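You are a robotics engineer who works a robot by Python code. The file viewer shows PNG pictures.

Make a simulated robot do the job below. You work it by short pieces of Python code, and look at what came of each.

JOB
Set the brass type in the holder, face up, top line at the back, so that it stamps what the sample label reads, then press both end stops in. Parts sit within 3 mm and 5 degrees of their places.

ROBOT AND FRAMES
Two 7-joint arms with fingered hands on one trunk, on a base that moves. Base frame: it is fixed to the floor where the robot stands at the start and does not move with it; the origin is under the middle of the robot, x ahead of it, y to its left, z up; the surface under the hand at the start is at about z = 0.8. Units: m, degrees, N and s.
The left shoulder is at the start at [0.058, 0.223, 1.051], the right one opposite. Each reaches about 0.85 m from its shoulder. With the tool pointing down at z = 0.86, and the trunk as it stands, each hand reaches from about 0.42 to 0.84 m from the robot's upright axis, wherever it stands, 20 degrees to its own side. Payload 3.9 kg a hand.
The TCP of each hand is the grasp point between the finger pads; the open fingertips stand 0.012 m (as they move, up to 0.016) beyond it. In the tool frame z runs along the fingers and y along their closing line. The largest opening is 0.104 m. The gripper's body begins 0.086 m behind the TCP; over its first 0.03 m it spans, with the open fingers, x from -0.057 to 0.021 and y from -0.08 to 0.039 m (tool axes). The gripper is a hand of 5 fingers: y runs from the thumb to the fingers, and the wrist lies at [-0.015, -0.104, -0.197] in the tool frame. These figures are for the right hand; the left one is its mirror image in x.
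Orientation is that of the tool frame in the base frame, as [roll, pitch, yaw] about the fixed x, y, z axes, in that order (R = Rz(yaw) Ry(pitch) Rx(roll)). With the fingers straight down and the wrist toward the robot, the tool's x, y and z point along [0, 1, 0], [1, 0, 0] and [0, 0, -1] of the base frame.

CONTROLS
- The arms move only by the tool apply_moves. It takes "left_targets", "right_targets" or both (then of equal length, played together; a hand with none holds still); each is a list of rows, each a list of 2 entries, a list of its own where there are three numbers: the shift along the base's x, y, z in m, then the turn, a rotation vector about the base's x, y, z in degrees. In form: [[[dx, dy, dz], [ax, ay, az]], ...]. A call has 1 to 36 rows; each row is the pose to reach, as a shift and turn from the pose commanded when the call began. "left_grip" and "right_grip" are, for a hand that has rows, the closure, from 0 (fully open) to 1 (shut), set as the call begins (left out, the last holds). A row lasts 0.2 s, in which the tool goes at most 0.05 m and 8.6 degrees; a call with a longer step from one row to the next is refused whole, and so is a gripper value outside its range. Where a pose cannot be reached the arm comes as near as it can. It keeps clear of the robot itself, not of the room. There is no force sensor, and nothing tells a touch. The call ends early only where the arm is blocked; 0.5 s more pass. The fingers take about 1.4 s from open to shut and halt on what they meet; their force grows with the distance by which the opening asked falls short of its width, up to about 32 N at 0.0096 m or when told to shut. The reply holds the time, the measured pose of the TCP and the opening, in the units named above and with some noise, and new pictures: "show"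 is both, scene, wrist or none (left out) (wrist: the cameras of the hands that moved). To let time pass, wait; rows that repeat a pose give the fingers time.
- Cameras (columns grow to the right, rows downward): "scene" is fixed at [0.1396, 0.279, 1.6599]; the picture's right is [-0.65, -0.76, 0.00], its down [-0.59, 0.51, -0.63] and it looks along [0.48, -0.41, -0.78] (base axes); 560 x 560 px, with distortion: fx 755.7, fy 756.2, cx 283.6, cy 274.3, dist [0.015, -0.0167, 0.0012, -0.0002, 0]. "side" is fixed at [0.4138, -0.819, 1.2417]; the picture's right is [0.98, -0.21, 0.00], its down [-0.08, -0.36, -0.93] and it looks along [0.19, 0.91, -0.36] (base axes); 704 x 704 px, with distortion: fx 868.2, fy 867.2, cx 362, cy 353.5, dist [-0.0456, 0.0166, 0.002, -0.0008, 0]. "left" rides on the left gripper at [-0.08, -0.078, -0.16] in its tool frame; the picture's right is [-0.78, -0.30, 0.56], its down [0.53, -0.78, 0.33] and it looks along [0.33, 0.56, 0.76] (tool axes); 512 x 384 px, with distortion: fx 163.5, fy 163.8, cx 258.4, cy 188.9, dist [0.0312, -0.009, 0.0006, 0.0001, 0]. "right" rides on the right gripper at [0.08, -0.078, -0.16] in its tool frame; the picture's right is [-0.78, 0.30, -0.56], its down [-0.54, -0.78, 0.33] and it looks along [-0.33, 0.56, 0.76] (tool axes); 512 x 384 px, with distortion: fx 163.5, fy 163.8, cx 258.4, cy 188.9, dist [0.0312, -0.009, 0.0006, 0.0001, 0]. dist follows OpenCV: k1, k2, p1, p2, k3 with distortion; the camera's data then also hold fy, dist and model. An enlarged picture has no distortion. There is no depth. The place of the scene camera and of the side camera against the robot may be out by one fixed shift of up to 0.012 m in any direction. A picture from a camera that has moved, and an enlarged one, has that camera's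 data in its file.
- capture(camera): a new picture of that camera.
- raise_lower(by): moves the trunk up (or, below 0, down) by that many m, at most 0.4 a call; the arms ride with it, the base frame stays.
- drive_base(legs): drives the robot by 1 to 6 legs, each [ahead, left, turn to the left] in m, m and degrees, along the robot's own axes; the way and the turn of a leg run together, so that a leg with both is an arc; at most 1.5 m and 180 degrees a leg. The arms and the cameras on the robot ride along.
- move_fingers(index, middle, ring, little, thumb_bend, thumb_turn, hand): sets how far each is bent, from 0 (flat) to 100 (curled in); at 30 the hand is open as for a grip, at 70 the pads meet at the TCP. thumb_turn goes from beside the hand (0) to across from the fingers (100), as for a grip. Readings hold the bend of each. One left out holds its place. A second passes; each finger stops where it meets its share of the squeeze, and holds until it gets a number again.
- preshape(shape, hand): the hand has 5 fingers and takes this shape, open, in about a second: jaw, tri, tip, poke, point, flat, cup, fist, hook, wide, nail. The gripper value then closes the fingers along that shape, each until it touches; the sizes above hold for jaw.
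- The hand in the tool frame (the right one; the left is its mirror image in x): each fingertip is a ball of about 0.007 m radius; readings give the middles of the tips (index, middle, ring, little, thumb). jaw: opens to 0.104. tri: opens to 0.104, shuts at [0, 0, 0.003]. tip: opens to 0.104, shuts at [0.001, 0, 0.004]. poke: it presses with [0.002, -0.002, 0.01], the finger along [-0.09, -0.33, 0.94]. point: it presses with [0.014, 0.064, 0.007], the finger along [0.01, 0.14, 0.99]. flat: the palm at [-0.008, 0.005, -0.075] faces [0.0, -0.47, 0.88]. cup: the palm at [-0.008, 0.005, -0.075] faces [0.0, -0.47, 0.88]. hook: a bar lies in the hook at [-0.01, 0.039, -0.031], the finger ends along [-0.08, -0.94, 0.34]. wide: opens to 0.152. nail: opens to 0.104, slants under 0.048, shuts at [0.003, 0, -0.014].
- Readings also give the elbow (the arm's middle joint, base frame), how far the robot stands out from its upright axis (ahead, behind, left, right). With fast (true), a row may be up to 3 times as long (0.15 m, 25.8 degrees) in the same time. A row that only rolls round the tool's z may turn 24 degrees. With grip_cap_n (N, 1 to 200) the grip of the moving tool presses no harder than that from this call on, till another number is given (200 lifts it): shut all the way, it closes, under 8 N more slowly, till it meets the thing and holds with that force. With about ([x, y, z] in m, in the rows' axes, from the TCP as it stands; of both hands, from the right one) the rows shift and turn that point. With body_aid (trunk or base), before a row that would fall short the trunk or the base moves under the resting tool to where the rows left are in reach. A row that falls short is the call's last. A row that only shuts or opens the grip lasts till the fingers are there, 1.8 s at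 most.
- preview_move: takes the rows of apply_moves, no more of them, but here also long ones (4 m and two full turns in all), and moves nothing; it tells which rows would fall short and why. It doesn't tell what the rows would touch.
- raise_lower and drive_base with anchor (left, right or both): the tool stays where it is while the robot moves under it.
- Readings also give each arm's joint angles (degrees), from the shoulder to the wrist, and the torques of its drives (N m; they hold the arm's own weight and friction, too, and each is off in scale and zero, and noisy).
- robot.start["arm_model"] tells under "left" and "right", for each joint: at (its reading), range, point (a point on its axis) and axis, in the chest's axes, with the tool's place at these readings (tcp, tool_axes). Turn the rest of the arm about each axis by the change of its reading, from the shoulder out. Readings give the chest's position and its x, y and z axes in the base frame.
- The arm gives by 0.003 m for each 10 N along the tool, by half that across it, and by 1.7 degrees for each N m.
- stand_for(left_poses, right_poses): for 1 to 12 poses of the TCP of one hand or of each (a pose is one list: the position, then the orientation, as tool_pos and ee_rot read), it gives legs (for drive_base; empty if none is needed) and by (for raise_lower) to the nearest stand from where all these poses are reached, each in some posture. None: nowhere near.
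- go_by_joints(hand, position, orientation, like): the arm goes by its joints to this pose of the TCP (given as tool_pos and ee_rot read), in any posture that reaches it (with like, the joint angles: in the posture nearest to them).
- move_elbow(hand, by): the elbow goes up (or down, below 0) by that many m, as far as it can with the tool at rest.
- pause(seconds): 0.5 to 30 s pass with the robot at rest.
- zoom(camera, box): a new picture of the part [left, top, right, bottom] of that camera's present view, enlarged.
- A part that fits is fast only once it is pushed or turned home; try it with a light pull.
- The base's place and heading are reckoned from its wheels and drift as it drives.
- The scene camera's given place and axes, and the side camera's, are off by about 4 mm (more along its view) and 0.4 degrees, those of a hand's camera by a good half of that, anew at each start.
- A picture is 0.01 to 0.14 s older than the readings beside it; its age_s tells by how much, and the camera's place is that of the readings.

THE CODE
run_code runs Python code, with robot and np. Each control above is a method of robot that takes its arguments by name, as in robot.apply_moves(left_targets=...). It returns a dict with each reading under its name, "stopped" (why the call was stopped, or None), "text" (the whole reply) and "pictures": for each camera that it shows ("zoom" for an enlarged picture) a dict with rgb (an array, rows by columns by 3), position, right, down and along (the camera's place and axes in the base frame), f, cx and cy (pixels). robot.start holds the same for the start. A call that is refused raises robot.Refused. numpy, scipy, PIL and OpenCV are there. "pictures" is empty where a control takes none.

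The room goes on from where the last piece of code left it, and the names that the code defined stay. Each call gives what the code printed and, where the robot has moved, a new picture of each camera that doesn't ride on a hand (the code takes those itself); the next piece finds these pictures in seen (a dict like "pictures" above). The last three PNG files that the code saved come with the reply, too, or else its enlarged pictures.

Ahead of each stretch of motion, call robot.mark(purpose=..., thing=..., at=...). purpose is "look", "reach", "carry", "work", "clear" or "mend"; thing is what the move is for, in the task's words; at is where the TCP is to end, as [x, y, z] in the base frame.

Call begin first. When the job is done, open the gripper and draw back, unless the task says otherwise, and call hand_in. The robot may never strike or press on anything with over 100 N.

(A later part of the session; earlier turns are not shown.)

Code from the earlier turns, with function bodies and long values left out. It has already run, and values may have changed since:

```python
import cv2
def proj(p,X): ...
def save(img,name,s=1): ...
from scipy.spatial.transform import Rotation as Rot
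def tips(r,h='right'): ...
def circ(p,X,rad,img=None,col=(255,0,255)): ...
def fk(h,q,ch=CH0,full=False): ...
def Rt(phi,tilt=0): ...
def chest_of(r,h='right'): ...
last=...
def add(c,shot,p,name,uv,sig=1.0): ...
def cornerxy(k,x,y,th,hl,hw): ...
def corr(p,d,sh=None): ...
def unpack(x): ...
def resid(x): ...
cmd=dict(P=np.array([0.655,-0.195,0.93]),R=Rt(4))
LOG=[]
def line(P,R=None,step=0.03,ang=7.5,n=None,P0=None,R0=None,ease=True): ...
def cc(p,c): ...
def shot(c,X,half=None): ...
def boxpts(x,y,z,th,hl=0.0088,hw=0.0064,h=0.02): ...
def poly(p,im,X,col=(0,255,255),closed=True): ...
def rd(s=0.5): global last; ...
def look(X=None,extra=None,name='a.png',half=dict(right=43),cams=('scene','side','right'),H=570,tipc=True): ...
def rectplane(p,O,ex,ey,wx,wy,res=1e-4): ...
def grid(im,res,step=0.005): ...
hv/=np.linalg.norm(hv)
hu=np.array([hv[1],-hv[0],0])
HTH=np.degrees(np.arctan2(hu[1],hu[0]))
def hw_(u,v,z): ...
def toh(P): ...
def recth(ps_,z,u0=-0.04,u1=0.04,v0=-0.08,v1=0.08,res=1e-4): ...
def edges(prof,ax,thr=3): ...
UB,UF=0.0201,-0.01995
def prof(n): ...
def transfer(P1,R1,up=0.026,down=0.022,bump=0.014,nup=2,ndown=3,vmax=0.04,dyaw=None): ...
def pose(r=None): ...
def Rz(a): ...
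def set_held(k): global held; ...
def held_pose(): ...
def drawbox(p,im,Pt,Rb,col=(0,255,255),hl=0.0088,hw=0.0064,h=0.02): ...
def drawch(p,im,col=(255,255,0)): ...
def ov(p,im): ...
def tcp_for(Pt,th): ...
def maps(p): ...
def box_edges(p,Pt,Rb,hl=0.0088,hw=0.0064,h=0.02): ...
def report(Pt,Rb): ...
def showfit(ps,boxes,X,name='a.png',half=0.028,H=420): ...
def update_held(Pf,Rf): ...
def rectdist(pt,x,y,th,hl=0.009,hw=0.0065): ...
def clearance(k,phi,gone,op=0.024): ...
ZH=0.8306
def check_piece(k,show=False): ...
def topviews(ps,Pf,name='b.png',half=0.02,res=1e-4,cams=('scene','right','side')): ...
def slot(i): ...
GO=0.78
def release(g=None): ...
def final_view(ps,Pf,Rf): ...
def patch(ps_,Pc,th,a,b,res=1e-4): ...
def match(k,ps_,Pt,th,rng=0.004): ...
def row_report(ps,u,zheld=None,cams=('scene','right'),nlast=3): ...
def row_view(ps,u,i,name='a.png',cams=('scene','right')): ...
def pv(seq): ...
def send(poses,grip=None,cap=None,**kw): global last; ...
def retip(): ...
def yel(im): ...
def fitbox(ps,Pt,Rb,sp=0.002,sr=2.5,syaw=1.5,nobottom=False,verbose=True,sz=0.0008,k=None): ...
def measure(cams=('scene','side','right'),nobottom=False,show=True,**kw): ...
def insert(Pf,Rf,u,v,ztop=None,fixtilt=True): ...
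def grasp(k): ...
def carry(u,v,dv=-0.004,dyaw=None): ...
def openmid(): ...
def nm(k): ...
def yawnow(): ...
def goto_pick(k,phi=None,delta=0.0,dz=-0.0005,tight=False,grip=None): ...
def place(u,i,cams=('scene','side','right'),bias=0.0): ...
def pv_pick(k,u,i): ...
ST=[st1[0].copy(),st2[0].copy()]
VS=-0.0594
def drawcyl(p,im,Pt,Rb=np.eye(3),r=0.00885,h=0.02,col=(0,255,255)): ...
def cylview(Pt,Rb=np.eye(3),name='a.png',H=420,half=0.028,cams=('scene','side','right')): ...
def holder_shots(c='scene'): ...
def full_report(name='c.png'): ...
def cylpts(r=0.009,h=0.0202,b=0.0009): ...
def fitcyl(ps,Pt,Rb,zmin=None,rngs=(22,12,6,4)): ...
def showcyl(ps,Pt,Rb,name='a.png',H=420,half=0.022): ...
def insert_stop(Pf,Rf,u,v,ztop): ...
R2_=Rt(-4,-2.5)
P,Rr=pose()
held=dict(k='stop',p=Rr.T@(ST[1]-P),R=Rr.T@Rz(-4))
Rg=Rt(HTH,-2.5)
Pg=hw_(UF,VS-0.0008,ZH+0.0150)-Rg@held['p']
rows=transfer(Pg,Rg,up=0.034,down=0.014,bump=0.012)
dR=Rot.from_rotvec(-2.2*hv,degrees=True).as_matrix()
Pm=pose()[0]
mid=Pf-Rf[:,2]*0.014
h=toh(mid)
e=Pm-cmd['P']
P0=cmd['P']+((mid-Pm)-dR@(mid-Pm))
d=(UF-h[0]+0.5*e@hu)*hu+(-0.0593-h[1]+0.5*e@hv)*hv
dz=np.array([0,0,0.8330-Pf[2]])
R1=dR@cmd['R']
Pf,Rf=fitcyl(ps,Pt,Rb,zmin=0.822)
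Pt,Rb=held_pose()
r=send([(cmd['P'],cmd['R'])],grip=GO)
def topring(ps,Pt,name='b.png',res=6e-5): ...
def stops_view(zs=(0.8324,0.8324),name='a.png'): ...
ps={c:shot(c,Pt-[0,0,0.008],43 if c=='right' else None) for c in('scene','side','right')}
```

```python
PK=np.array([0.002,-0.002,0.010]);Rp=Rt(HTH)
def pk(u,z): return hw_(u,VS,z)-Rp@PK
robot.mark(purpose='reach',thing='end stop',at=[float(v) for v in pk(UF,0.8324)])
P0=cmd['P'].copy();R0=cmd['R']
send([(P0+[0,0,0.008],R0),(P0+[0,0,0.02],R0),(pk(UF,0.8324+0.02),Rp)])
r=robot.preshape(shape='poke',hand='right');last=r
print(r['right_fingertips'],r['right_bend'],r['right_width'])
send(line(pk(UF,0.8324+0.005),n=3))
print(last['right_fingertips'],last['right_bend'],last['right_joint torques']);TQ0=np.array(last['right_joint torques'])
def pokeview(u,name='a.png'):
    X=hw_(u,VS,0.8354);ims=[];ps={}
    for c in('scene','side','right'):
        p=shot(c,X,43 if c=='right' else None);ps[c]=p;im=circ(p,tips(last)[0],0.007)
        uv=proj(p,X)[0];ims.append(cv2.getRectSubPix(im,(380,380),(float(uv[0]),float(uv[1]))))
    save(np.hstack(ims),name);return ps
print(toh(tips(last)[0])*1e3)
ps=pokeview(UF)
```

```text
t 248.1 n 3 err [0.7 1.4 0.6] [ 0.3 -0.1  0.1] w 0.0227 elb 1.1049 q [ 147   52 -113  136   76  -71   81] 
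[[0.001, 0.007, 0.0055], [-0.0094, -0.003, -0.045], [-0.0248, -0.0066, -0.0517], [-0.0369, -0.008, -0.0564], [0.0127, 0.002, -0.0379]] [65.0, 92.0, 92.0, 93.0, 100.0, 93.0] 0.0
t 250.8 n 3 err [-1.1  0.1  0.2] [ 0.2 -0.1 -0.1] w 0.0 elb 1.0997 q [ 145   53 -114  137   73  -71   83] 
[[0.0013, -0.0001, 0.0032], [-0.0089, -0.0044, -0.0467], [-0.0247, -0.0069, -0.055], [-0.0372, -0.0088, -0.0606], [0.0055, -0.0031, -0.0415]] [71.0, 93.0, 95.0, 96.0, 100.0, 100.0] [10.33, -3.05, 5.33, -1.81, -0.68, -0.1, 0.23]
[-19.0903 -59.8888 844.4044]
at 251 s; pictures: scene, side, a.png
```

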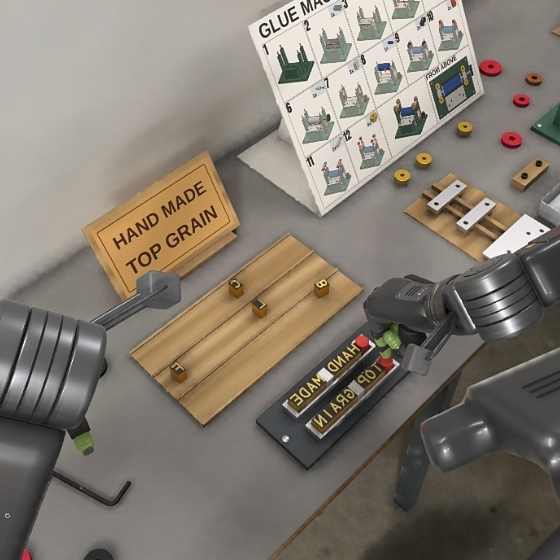

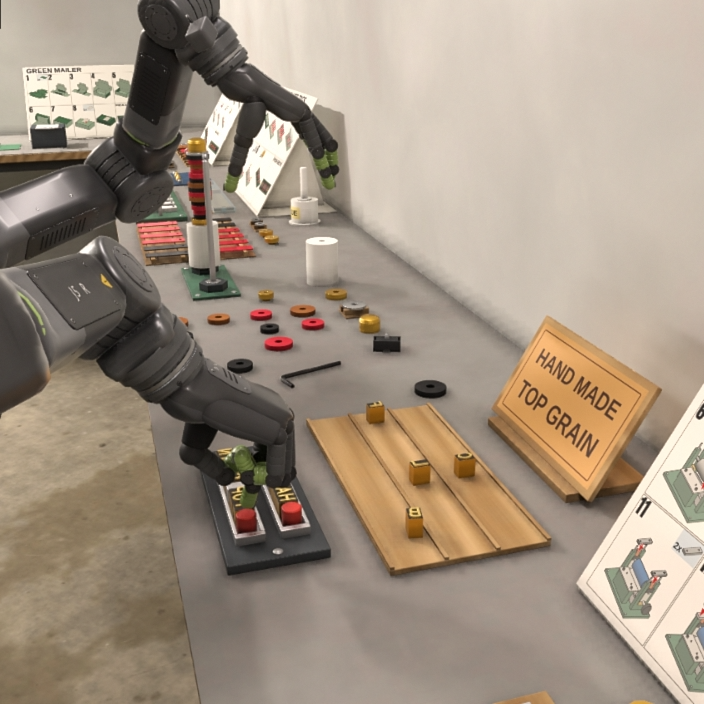

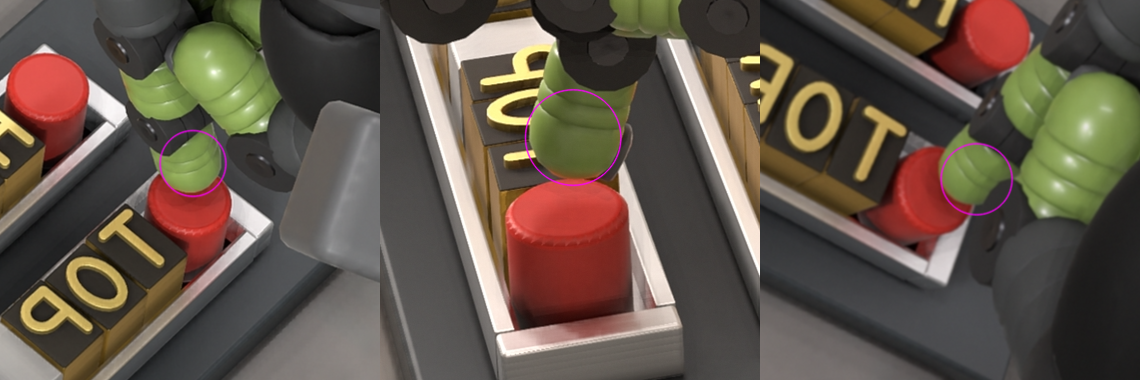

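```python
def force():
    q=np.array(last['right_joint angles']);CH=chest_of(last);J=np.zeros((3,7));p0=fk('right',q,CH)[0]
    for i in range(7):
        dq=q.copy();dq[i]+=0.1;J[:,i]=(fk('right',dq,CH)[0]-p0)/np.radians(0.1)
    dt=np.array(last['right_joint torques'])-TQ0
    print('dtau',np.round(dt,2),'F~',np.round(-np.linalg.lstsq(J.T,dt,rcond=None)[0],1),'tip',last['right_fingertips'][0],last['right_bend'][0],np.round(toh(tips(last)[0])*1e3,1))
robot.mark(purpose='work',thing='end stop',at=[float(v) for v in pk(UF,0.8324)])
Pp=pk(UF,0.8324)-0.001*hu
send([(Pp+[0,0,z],Rp) for z in(0.002,0,-0.002,-0.004,-0.0058,-0.007)]);force()
ps=pokeview(UF)
```

```text
t 252.5 n 6 err [0.9 0.7 7.2] [ 0.5 -0.8 -0.1] w 0.0 elb 1.0997 q [ 146   52 -116  138   71  -70   84] 
dtau [-6.12 -1.72 -4.64  2.32  1.75  0.06 -0.21] F~ [-1.2 -3.6 17.4] tip [0.0019, -0.0009, 0.003] 71.0 [-18.8 -58.9 839.6]
at 253 s; pictures: scene, side, a.png
```

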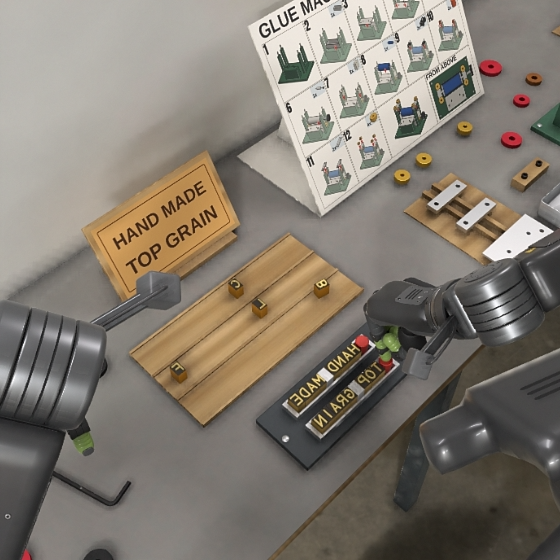

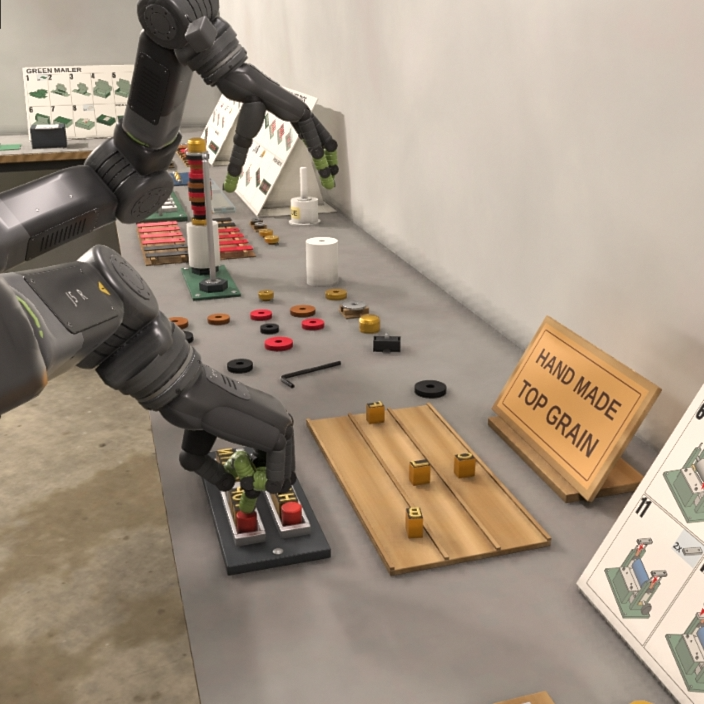

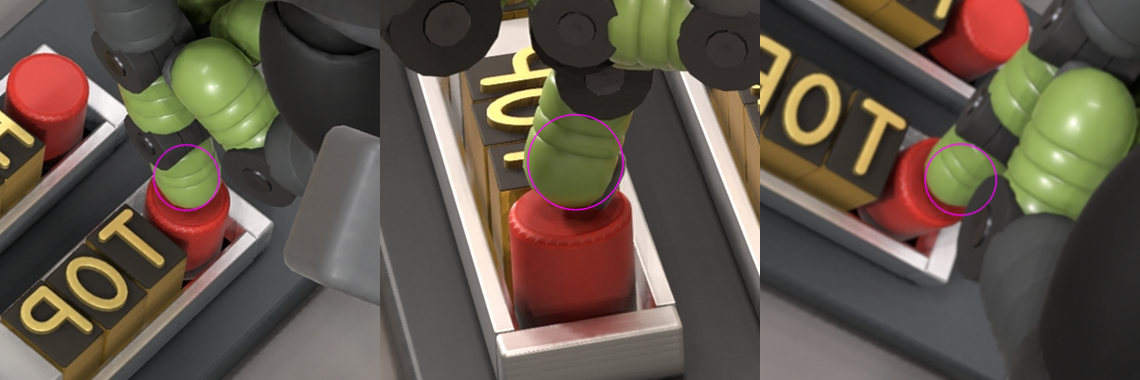

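```python
send([(Pp+[0,0,z],Rp) for z in(-0.009,-0.0105)]);force()
ps=pokeview(UF,'b.png')
Pq=pk(UB,0.8324)-0.001*hu
robot.mark(purpose='reach',thing='end stop',at=[float(v) for v in Pq])
send([(Pp+[0,0,-0.003],Rp),(Pp+[0,0,0.006],Rp),(Pp+(Pq-Pp)*0.15+[0,0,0.012],Rp),(Pp+(Pq-Pp)*0.6+[0,0,0.013],Rp),(Pp+(Pq-Pp)*0.95+[0,0,0.010],Rp),(Pq+[0,0,0.005],Rp)])
TQ0=np.array(last['right_joint torques']);print(toh(tips(last)[0])*1e3)
stops_view(name='c.png')
h=toh(tips(last)[0]);assert abs(h[0]-UB)<0.003 and abs(h[1]-VS)<0.003
PRE=pokeview(UB,'d.png')
robot.mark(purpose='work',thing='end stop',at=[float(v) for v in Pq])
send([(Pq+[0,0,z],Rp) for z in(0.002,0,-0.002,-0.004,-0.006,-0.008,-0.0095,-0.0105)]);force()
ps=pokeview(UB)
```

```text
t 253.5 n 2 err [ 2.5 -0.   7.9] [ 0.2 -0.6 -0.1] w 0.0 elb 1.1005 q [ 146   52 -116  138   72  -70   84] 
dtau [-7.75 -1.91 -6.52  3.15  2.03  0.03 -0.21] F~ [-1.1 -3.4 22.4] tip [0.003, -0.0014, 0.002] 71.0 [-17.8 -58.6 837.8]
t 255.2 n 6 err [ 1.   0.6 -0.6] [-0.   0.2 -0.1] w 0.0 elb 1.0997 q [ 144   49 -116  129   73  -68   79] 
[ 20.8687 -59.1952 843.8046]
t 256.9 n 8 err [ 3.2  0.4 10.6] [ 0.3 -0.7 -0.1] w 0.0 elb 1.0984 q [ 142   49 -116  130   71  -67   80] 
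dtau [-7.79 -2.19 -5.74  4.36  2.11  0.01 -0.1 ] F~ [ 3.1 -4.  18.6] tip [0.0025, -0.0015, 0.0028] 72.0 [ 22.9 -58.8 839.7]
at 257 s; pictures: scene, side, c.png, d.png, a.png
```

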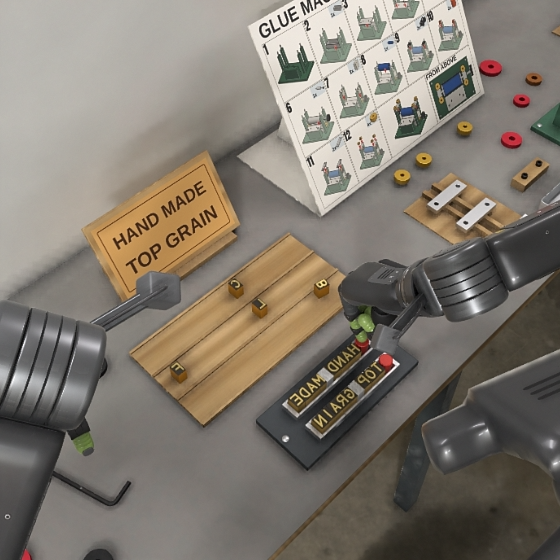

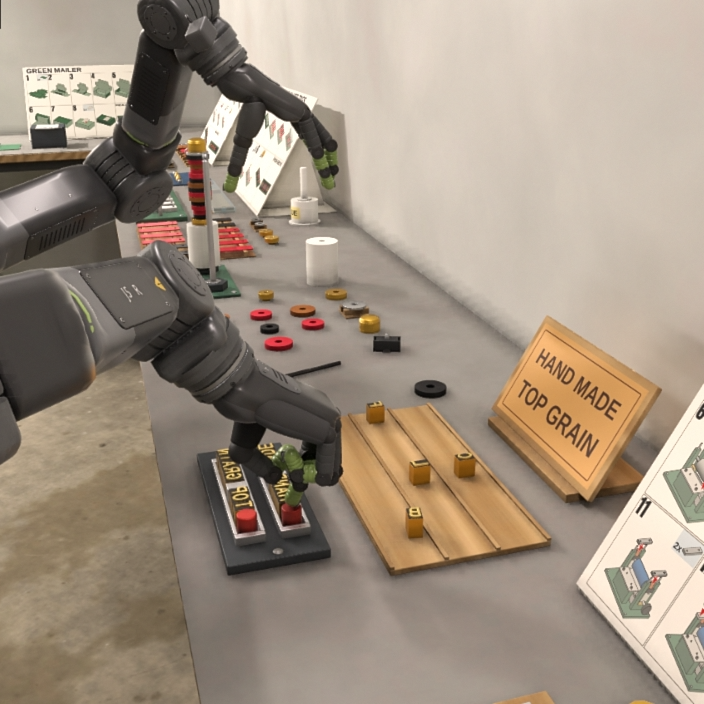

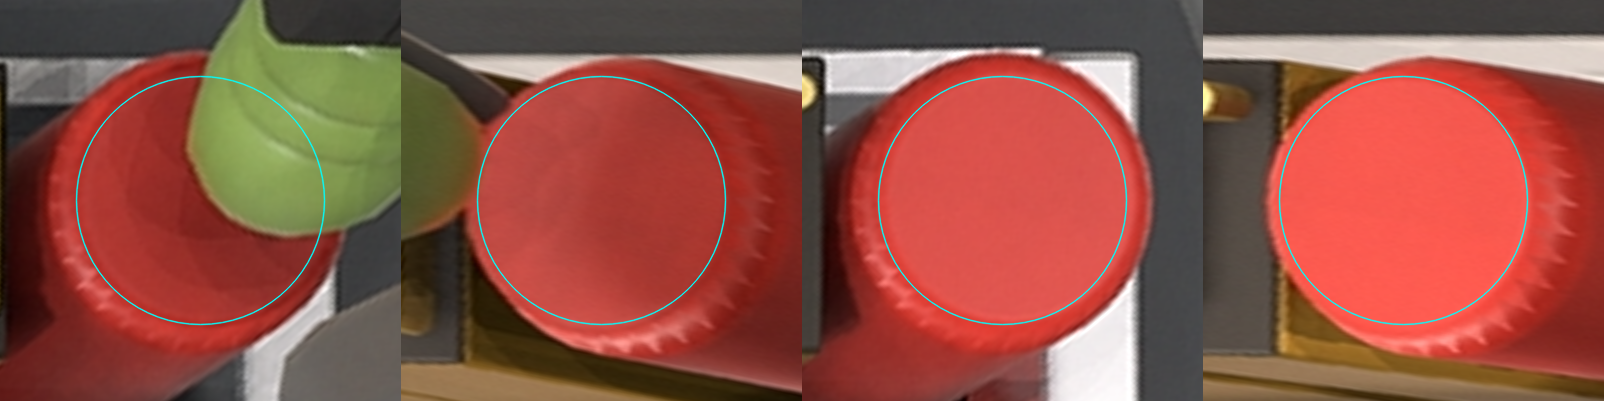

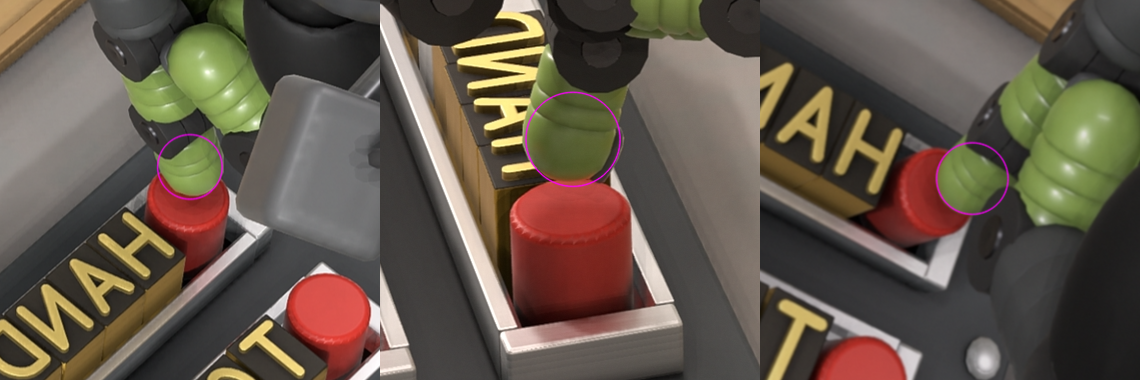

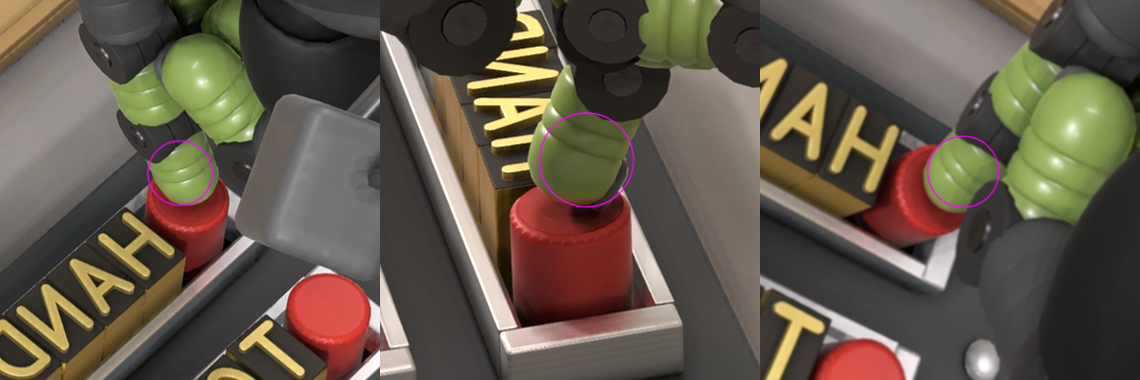

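```python
Pg=hw_(UB,VS,0.8315)
robot.mark(purpose='reach',thing='end stop',at=[float(v) for v in Pg])
send([(Pq+[0,0,-0.003],Rp),(Pq+[0,0,0.008],Rp),(Pg+[0,0,0.026],Rp),(Pg+[0,0,0.030],Rp)])
last=robot.preshape(shape='tip',hand='right')
send(line(Pg+[0,0,0.019],n=7),grip=GO)
for i in range(4):
    f=last['right_fingertips'];print(f[0],f[4])
    if abs(f[0][1]-0.019)<0.0013 and abs(f[4][1]+0.019)<0.0018 and i>0: break
    last=robot.pause(seconds=0.5)
f=last['right_fingertips'];assert 0.0365<f[0][1]-f[4][1]<0.0415
send(line(Pg-Rp[:,1]*openmid()-0.5*(pose()[0]-cmd['P']),n=4))
print(np.round(toh(tips(last)[[0,4]].mean(0))*1e3,1))
r=send([(cmd['P'],cmd['R'])],grip=1.0,cap=3);print(r['right_fingertips'][0],r['right_fingertips'][4])
def sideview(u):
    X=hw_(u,VS,0.8304);p=shot('side',X);uv=proj(p,X)[0];return cv2.getRectSubPix(p['rgb'],(460,400),(float(uv[0]),float(uv[1])))
V0=sideview(UB);save(V0,'a.png')
```

```text
t 258.2 n 4 err [-0.4  1.6  2. ] [-0.   0.3 -0.1] w 0.0 elb 1.1044 q [ 145   49 -113  129   76  -70   78] 
t 262.4 n 7 err [-0.   0.4  2.2] [-0.   0.2  0. ] w 0.0222 elb 1.1023 q [ 144   49 -115  129   74  -68   79] 
[0.0001, 0.0182, 0.0037] [0.0, -0.0183, 0.0031]
[0.0001, 0.0182, 0.0037] [0.0, -0.0183, 0.0031]
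t 264.2 n 4 err [-0.1 -0.6  0.5] [-0.   0.2 -0.1] w 0.0222 elb 1.0973 q [ 142   49 -116  130   70  -67   81] 
[ 20.  -60.1 827.6]
t 265.4 n 1 err [0.3 0.9 1.4] [-0.   0.1 -0.1] w 0.0131 elb 1.0936 q [ 142   49 -116  130   70  -67   81] 
[0.0005, 0.0151, 0.0037] [-0.0002, -0.0139, 0.0036]
at 265 s; pictures: scene, side, a.png
```

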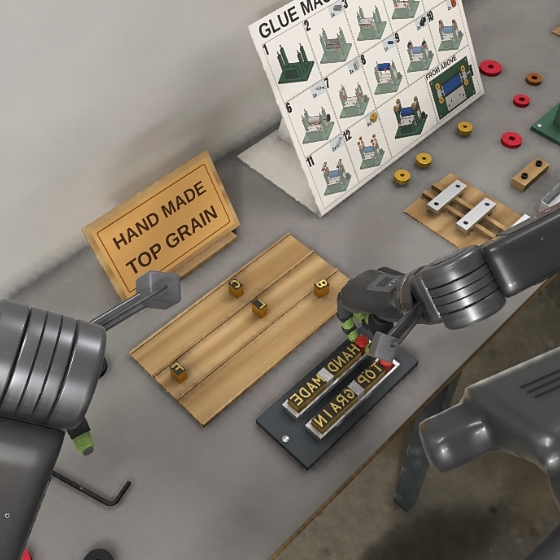

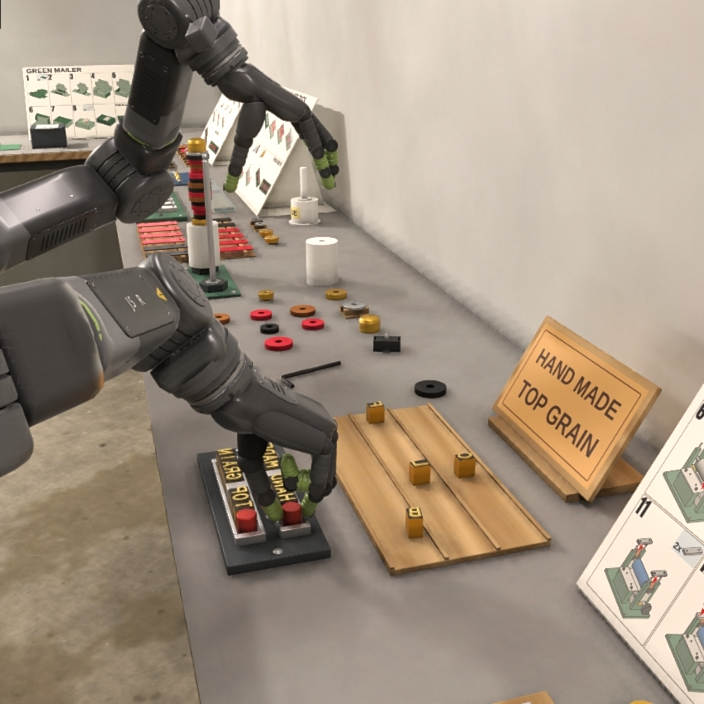

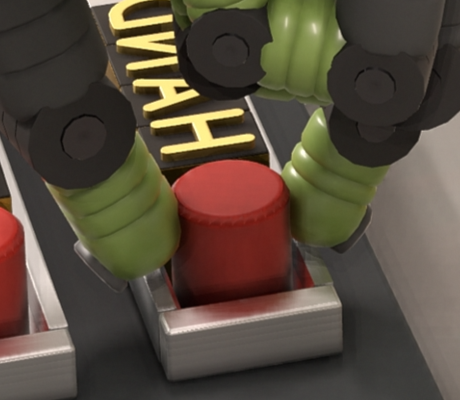

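```python
robot.mark(purpose='work',thing='end stop',at=[float(v) for v in cmd['P']+[0,0,0.0035]])
send(line(cmd['P']+[0,0,0.0035],n=3,ease=False));print(last['right_fingertips'][0],last['right_fingertips'][4])
V1=sideview(UB);save(np.hstack([V0,V1]),'a.png',1.4)
```

```text
t 266.5 n 3 err [-0.7  0.6 -0.4] [-0.   0.2  0. ] w 0.012 elb 1.0936 q [ 142   49 -116  130   71  -67   81] 
[0.0005, 0.0151, 0.0037] [-0.0007, -0.0148, 0.003]
at 266 s; pictures: scene, side, a.png
```

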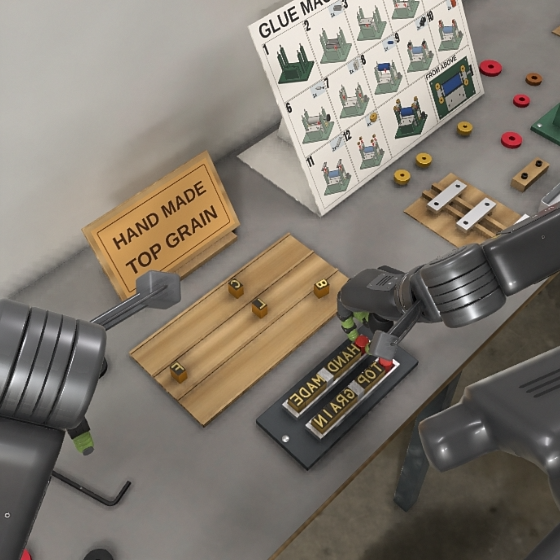

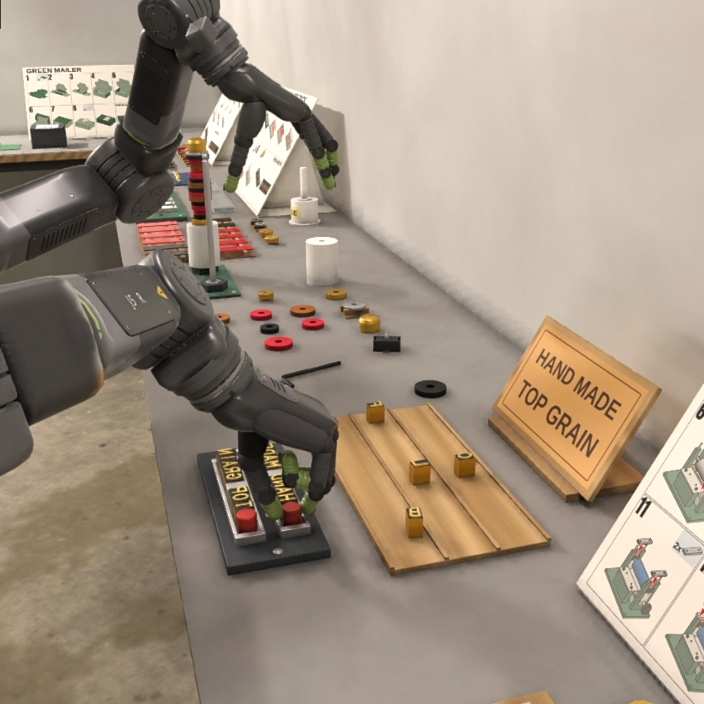

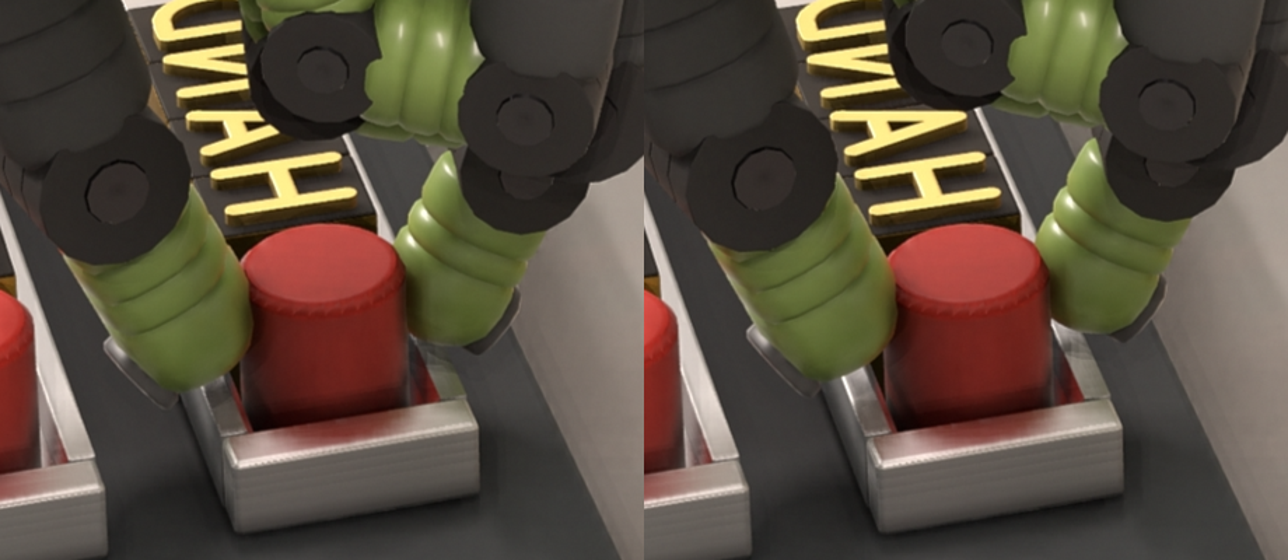

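```python
robot.mark(purpose='clear',thing='end stop',at=[float(v) for v in cmd['P']])
r=send([(cmd['P'],cmd['R'])],grip=GO)
Pg=hw_(UF,VS,0.8312)-Rp[:,1]*openmid()
robot.mark(purpose='reach',thing='end stop',at=[float(v) for v in Pg])
send(transfer(Pg,Rp,up=0.017,down=0.02,ndown=3,bump=0.003))
h=toh(tips(last)[[0,4]].mean(0));print(np.round(h*1e3,1));assert abs(h[0]-UF)<0.0025 and abs(h[1]-VS)<0.0025
r=send([(cmd['P'],cmd['R'])],grip=1.0,cap=3);print(r['right_fingertips'][0],r['right_fingertips'][4])
V0=sideview(UF)
robot.mark(purpose='work',thing='end stop',at=[float(v) for v in cmd['P']+[0,0,0.004]])
send(line(cmd['P']+[0,0,0.004],n=3,ease=False));print(last['right_fingertips'][0],last['right_fingertips'][4])
V1=sideview(UF);save(np.hstack([V0,V1]),'a.png',1.4)
```

```text
t 268.0 n 1 err [-0.1  0.3  1.5] [-0.   0.2  0. ] w 0.0204 elb 1.0936 q [ 142   49 -116  130   71  -67   81] 
t 270.1 n 8 err [0.3 0.2 0.9] [-0.   0.2  0. ] w 0.0201 elb 1.0931 q [ 144   52 -115  138   70  -70   86] 
[-19.8 -58.9 827.6]
t 271.2 n 1 err [0.5 0.3 0.4] [-0.   0.2 -0.1] w 0.0105 elb 1.0931 q [ 144   52 -115  138   70  -70   86] 
[-0.0001, 0.0152, 0.0053] [0.0007, -0.0135, 0.0027]
t 272.3 n 3 err [ 0.1 -0.1  0. ] [-0.   0.1 -0.1] w 0.0101 elb 1.0946 q [ 144   52 -115  138   71  -71   85] 
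[0.0009, 0.0139, 0.005] [0.0007, -0.0135, 0.0027]
at 272 s; pictures: scene, side, a.png
```

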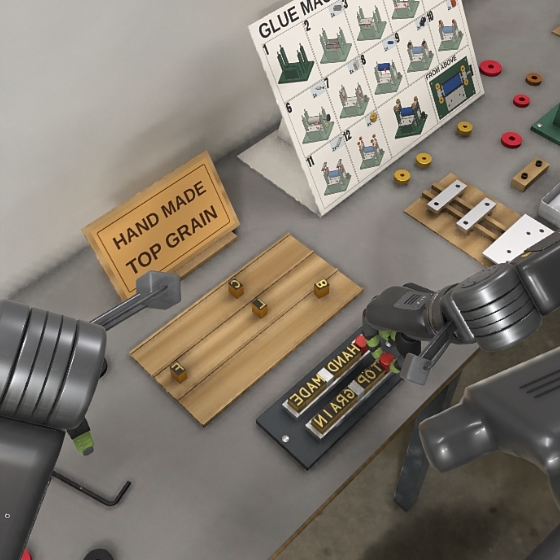

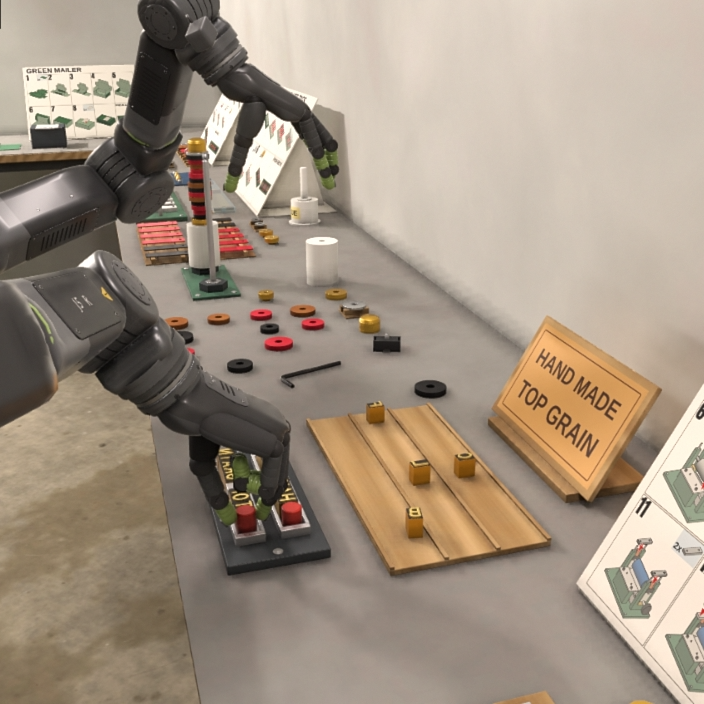

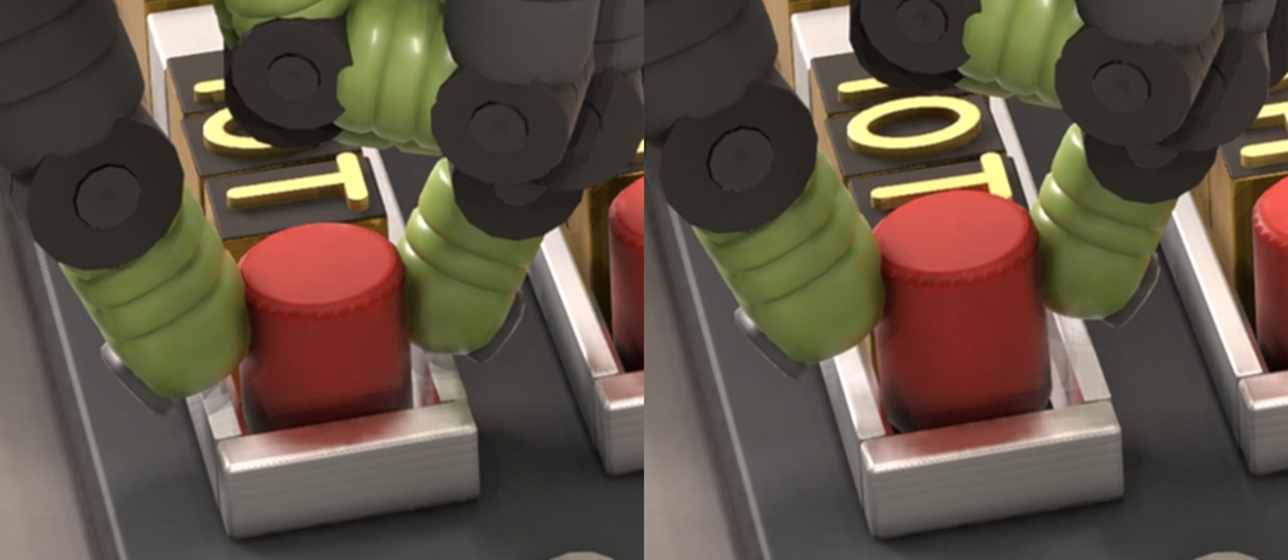

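```python
for P,R,r in LOG[-24:]:
    print(r['time_s'],np.round(toh(P)*1e3,1),np.round((np.array(r['right_tool_pos'])-P)*1e3,1),r['right_joint torques'],r['right_shape'],r['right_fingertips'][0],r['chest position'])
```

```text
231.2 [ 20.9 -59.2 830.8] [-0.3  1.4  2. ] [10.18, -2.36, 5.07, -1.72, -0.54, -0.08, 0.19] tip [0.0001, 0.014, 0.0038] [0.0659, -0.0005, 0.9775]
232.6 [ 20.9 -59.2 830.8] [-0.4  0.9  0.3] [11.22, -2.67, 5.62, -2.09, -0.55, -0.02, 0.21] tip [0.0006, 0.0174, 0.0036] [0.066, -0.0006, 0.9775]
236.0 [ 323.2 -140.5  840.4] [-1.   1.1  0.5] [19.92, 0.46, 3.91, -1.7, -0.32, 0.52, 0.23] tip [0.0006, 0.0194, 0.0044] [0.0662, 0.001, 0.9842]
237.9 [ 322.1 -140.   821.2] [-1.  -1.2 -1.4] [19.75, 0.32, 3.97, -2.27, -0.28, 0.56, 0.21] tip [0.0006, 0.0194, 0.0044] [0.0675, -0.0005, 0.9815]
239.2 [ 322.1 -140.   821.2] [-0.9 -1.2 -1.4] [19.77, 0.11, 3.86, -2.41, -0.27, 0.46, 0.16] tip [0.0015, 0.0144, 0.0041] [0.0675, -0.0005, 0.9815]
243.4 [-20.4 -61.9 843. ] [-1.   0.4 -0.3] [10.09, -2.96, 4.95, -2.22, -0.59, -0.11, 0.22] tip [0.0015, 0.0144, 0.0041] [0.065, 0.0008, 0.9815]
244.7 [-20.  -60.5 830.1] [-0.8  1.2  1.8] [9.77, -2.32, 4.84, -1.64, -0.7, -0.16, 0.17] tip [-0.0003, 0.0136, 0.0038] [0.065, 0.0008, 0.9815]
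245.6 [-20.  -61.1 828.1] [-0.   1.5  2.1] [9.35, -2.53, 4.33, -1.56, -0.44, -0.21, 0.12] tip [-0.0003, 0.0136, 0.0038] [0.0648, 0.0009, 0.9816]
246.9 [-20.  -61.1 828.1] [-0.3  0.8  1. ] [9.95, -2.74, 5.09, -1.57, -0.64, -0.15, 0.16] tip [-0.0001, 0.0183, 0.0039] [0.065, 0.0008, 0.9815]
248.1 [-18.  -61.4 862.4] [0.7 1.4 0.6] [10.03, -3.07, 4.93, -2.05, -0.62, -0.04, 0.17] tip [-0.0001, 0.0183, 0.0039] [0.065, 0.0007, 0.9815]
250.8 [-18.  -61.4 847.4] [-1.1  0.1  0.2] [10.33, -3.05, 5.33, -1.81, -0.68, -0.1, 0.23] poke [0.0013, -0.0001, 0.0032] [0.065, 0.0007, 0.9815]
252.5 [-19.  -61.4 835.4] [0.9 0.7 7.2] [4.21, -4.77, 0.69, 0.51, 1.07, -0.04, 0.02] poke [0.0019, -0.0009, 0.003] [0.065, 0.0, 0.9809]
253.5 [-19.  -61.4 831.9] [ 2.5 -0.   7.9] [2.58, -4.96, -1.19, 1.34, 1.35, -0.07, 0.02] poke [0.003, -0.0014, 0.002] [0.0645, 0.0001, 0.9809]
255.2 [ 21.1 -61.4 847.4] [ 1.   0.6 -0.6] [10.74, -2.85, 5.43, -2.1, -0.6, 0.03, 0.19] poke [0.0017, -0.0013, 0.003] [0.0648, -0.0001, 0.9818]
256.9 [ 21.1 -61.4 831.9] [ 3.2  0.4 10.6] [2.95, -5.04, -0.31, 2.26, 1.51, 0.04, 0.09] poke [0.0025, -0.0015, 0.0028] [0.0638, -0.0003, 0.984]
258.2 [ 20.1 -59.4 861.5] [-0.4  1.6  2. ] [10.95, -2.44, 5.43, -1.97, -0.58, 0.0, 0.17] poke [0.002, 0.0013, 0.0028] [0.0653, -0.0016, 0.9812]
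262.4 [ 20.1 -59.4 850.5] [-0.   0.4  2.2] [10.38, -2.4, 5.43, -1.94, -0.62, 0.08, 0.19] tip [0.0001, 0.0182, 0.0037] [0.0652, 0.0002, 0.9812]
264.2 [ 20.1 -59.5 830.4] [-0.1 -0.6  0.5] [10.51, -3.13, 5.69, -1.63, -0.61, -0.07, 0.23] tip [0.0001, 0.0182, 0.0037] [0.0652, 0.0002, 0.9812]
265.4 [ 20.1 -59.5 830.4] [0.3 0.9 1.4] [10.96, -2.8, 5.43, -1.14, -0.36, 0.01, 0.22] tip [0.0005, 0.0151, 0.0037] [0.0652, 0.0002, 0.9812]
266.5 [ 20.1 -59.5 834. ] [-0.7  0.6 -0.4] [12.75, -2.09, 6.69, -1.82, -0.78, 0.04, 0.19] tip [0.0005, 0.0151, 0.0037] [0.0656, 0.0001, 0.9811]
268.0 [ 20.1 -59.5 834. ] [-0.1  0.3  1.5] [11.0, -2.87, 5.47, -1.77, -0.53, -0.04, 0.17] tip [0.0001, 0.0194, 0.0054] [0.0652, 0.0002, 0.9812]
270.1 [-20.2 -59.4 831.2] [0.3 0.2 0.9] [9.3, -3.16, 4.76, -1.51, -0.65, -0.12, 0.24] tip [0.0001, 0.0194, 0.0054] [0.0653, 0.0002, 0.9809]
271.2 [-20.2 -59.4 831.2] [0.5 0.3 0.4] [10.07, -3.07, 5.26, -0.79, -0.28, -0.03, 0.25] tip [-0.0001, 0.0152, 0.0053] [0.0656, 0.0001, 0.9808]
272.3 [-20.2 -59.4 835.2] [ 0.1 -0.1  0. ] [9.57, -2.89, 4.81, -1.66, -0.37, -0.04, 0.13] tip [0.0009, 0.0139, 0.005] [0.0655, 0.0002, 0.9808]
at 272 s; pictures: none, as the robot has not moved
```

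```python
robot.mark(purpose='mend',thing='end stop',at=[float(v) for v in cmd['P']-[0,0,0.0045]])
send(line(cmd['P']+0.0005*hu-[0,0,0.0047],n=3));print(last['right_joint torques'])
V0=sideview(UF)
r=send([(cmd['P'],cmd['R'])],grip=GO,cap=8)
V1=sideview(UF);save(np.hstack([V0,V1]),'a.png',1.2)
stops_view(name='b.png')
```

```text
t 273.2 n 3 err [0.5 0.5 0.4] [-0.   0.1 -0.1] w 0.0107 elb 1.0975 q [ 144   52 -117  138   70  -70   86] 
[9.14, -2.77, 4.84, -1.42, -0.33, -0.17, 0.17]
t 274.8 n 1 err [ 0.2  0.3 -0.1] [-0.   0.2 -0.1] w 0.022 elb 1.0953 q [ 144   52 -117  138   70  -70   86]
at 275 s; pictures: scene, side, a.png, b.png
```

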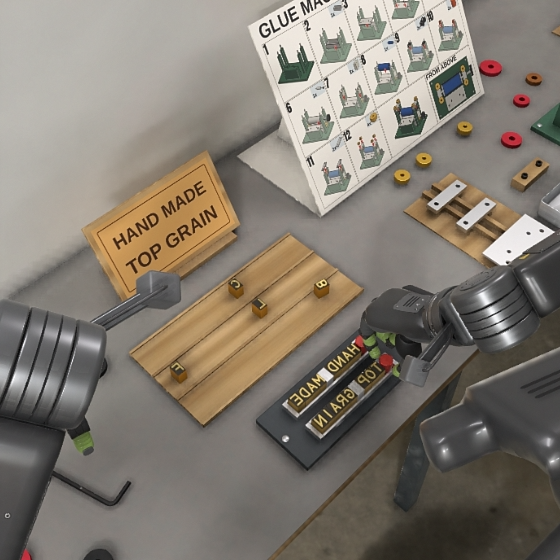

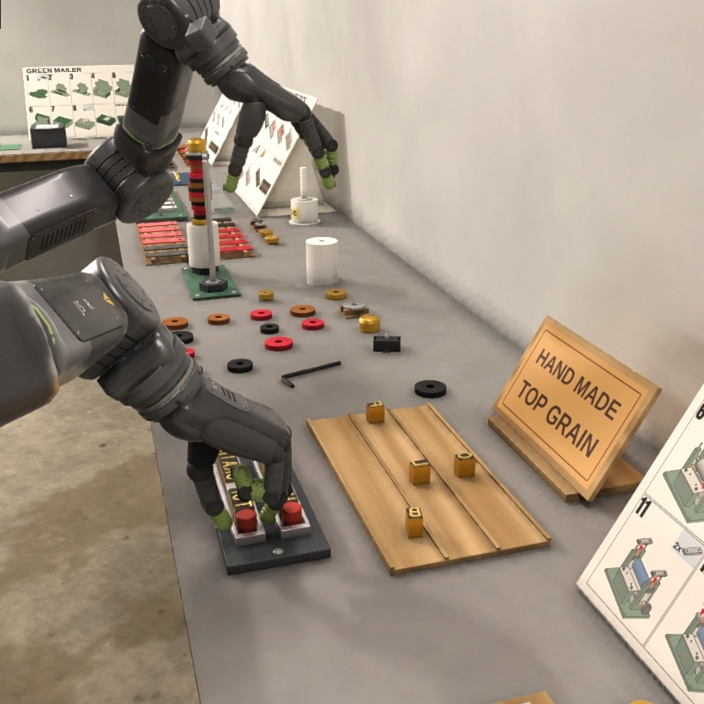

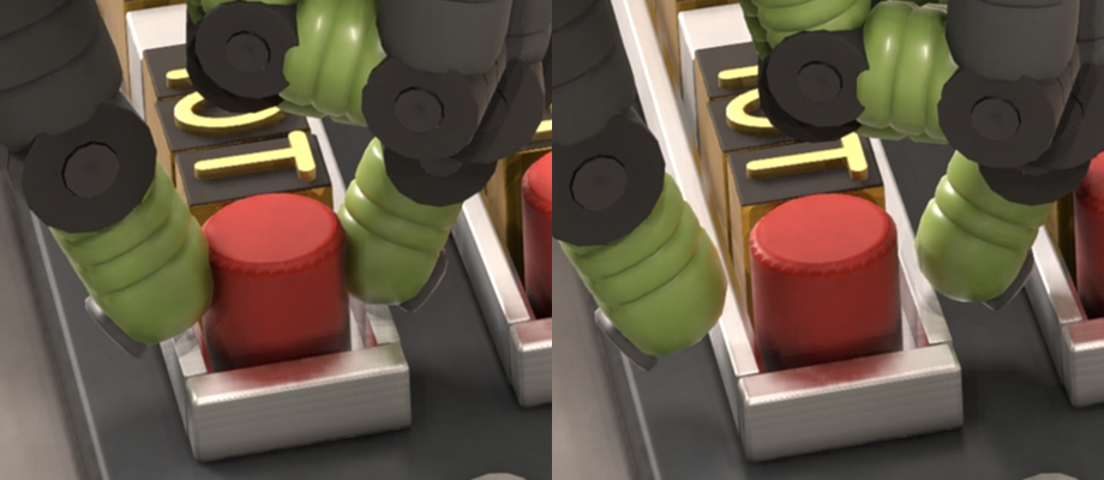

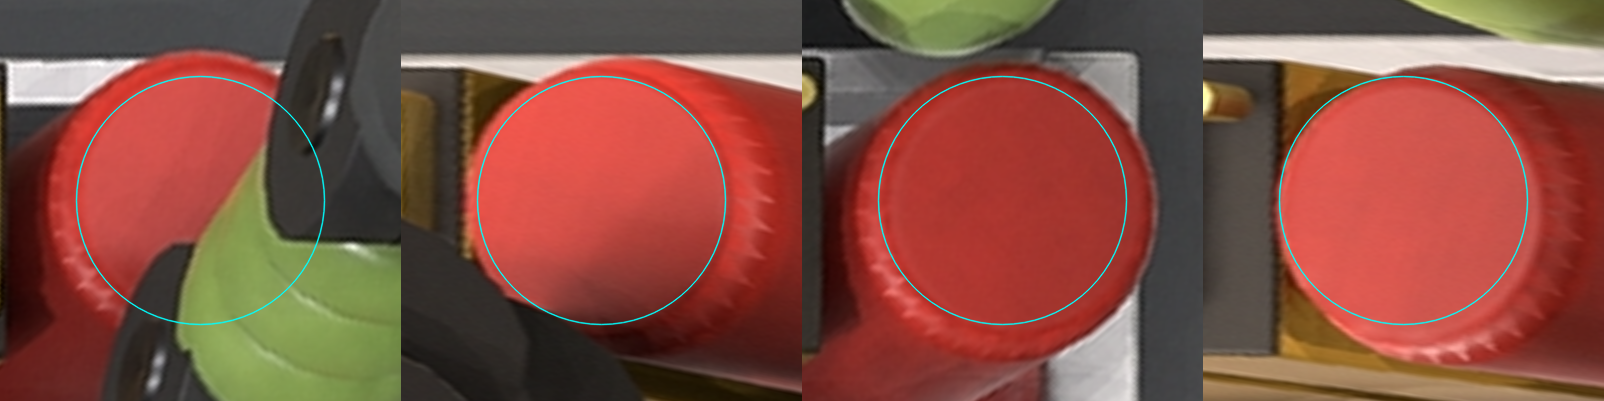

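```python
robot.mark(purpose='mend',thing='end stop',at=[float(v) for v in pk(UF,0.8324)])
Pp=pk(UF,0.8324)-0.002*hu-0.0003*hv
P0=cmd['P'].copy()
send([(P0+[0,0,0.008],Rp),(P0+[0,0,0.02],Rp),(Pp+[0,0,0.02],Rp)])
last=robot.preshape(shape='poke',hand='right')
send(line(Pp+[0,0,0.005],n=4));TQ0=np.array(last['right_joint torques'])
h=toh(tips(last)[0]);print(h*1e3,last['right_fingertips'][0]);assert abs(h[0]-UF)<0.003 and abs(h[1]-VS)<0.003
V0=sideview(UF)
send([(Pp+[0,0,z],Rp) for z in(0.002,0,-0.002,-0.004,-0.006,-0.008,-0.010,-0.012,-0.013)]);force()
V1=sideview(UF)
send([(Pp+[0,0,z],Rp) for z in(-0.007,0.0,0.007,0.014,0.019,0.021)])
V2=sideview(UF);save(np.hstack([V0,V1,V2]),'a.png',1.2)
stops_view(name='b.png')
```

```text
t 275.8 n 3 err [-1.2  1.6  1.4] [-0.   0.1 -0.1] w 0.022 elb 1.1065 q [ 148   52 -113  136   77  -72   82] 
t 278.6 n 4 err [-0.2  1.   2.1] [0.1 0.2 0. ] w 0.0 elb 1.1007 q [ 146   52 -114  137   74  -71   83] 
[-20.0725 -57.1025 846.3063] [0.0036, 0.0, 0.0032]
t 280.9 n 9 err [ 1.3  0.4 12. ] [ 0.4 -1.   0. ] w 0.0 elb 1.0959 q [ 146   52 -116  138   71  -70   84] 
dtau [-8.14 -1.79 -7.32  4.61  2.79 -0.23 -0.33] F~ [ 3.4 -1.5 22.4] tip [0.0028, -0.0022, 0.0021] 72.0 [-20.8 -58.6 839.3]
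t 282.5 n 6 err [0.8 0.8 0.4] [-0.1  0.2 -0.2] w 0.0 elb 1.1041 q [ 148   53 -113  136   78  -72   81]
at 282 s; pictures: scene, side, a.png, b.png
```

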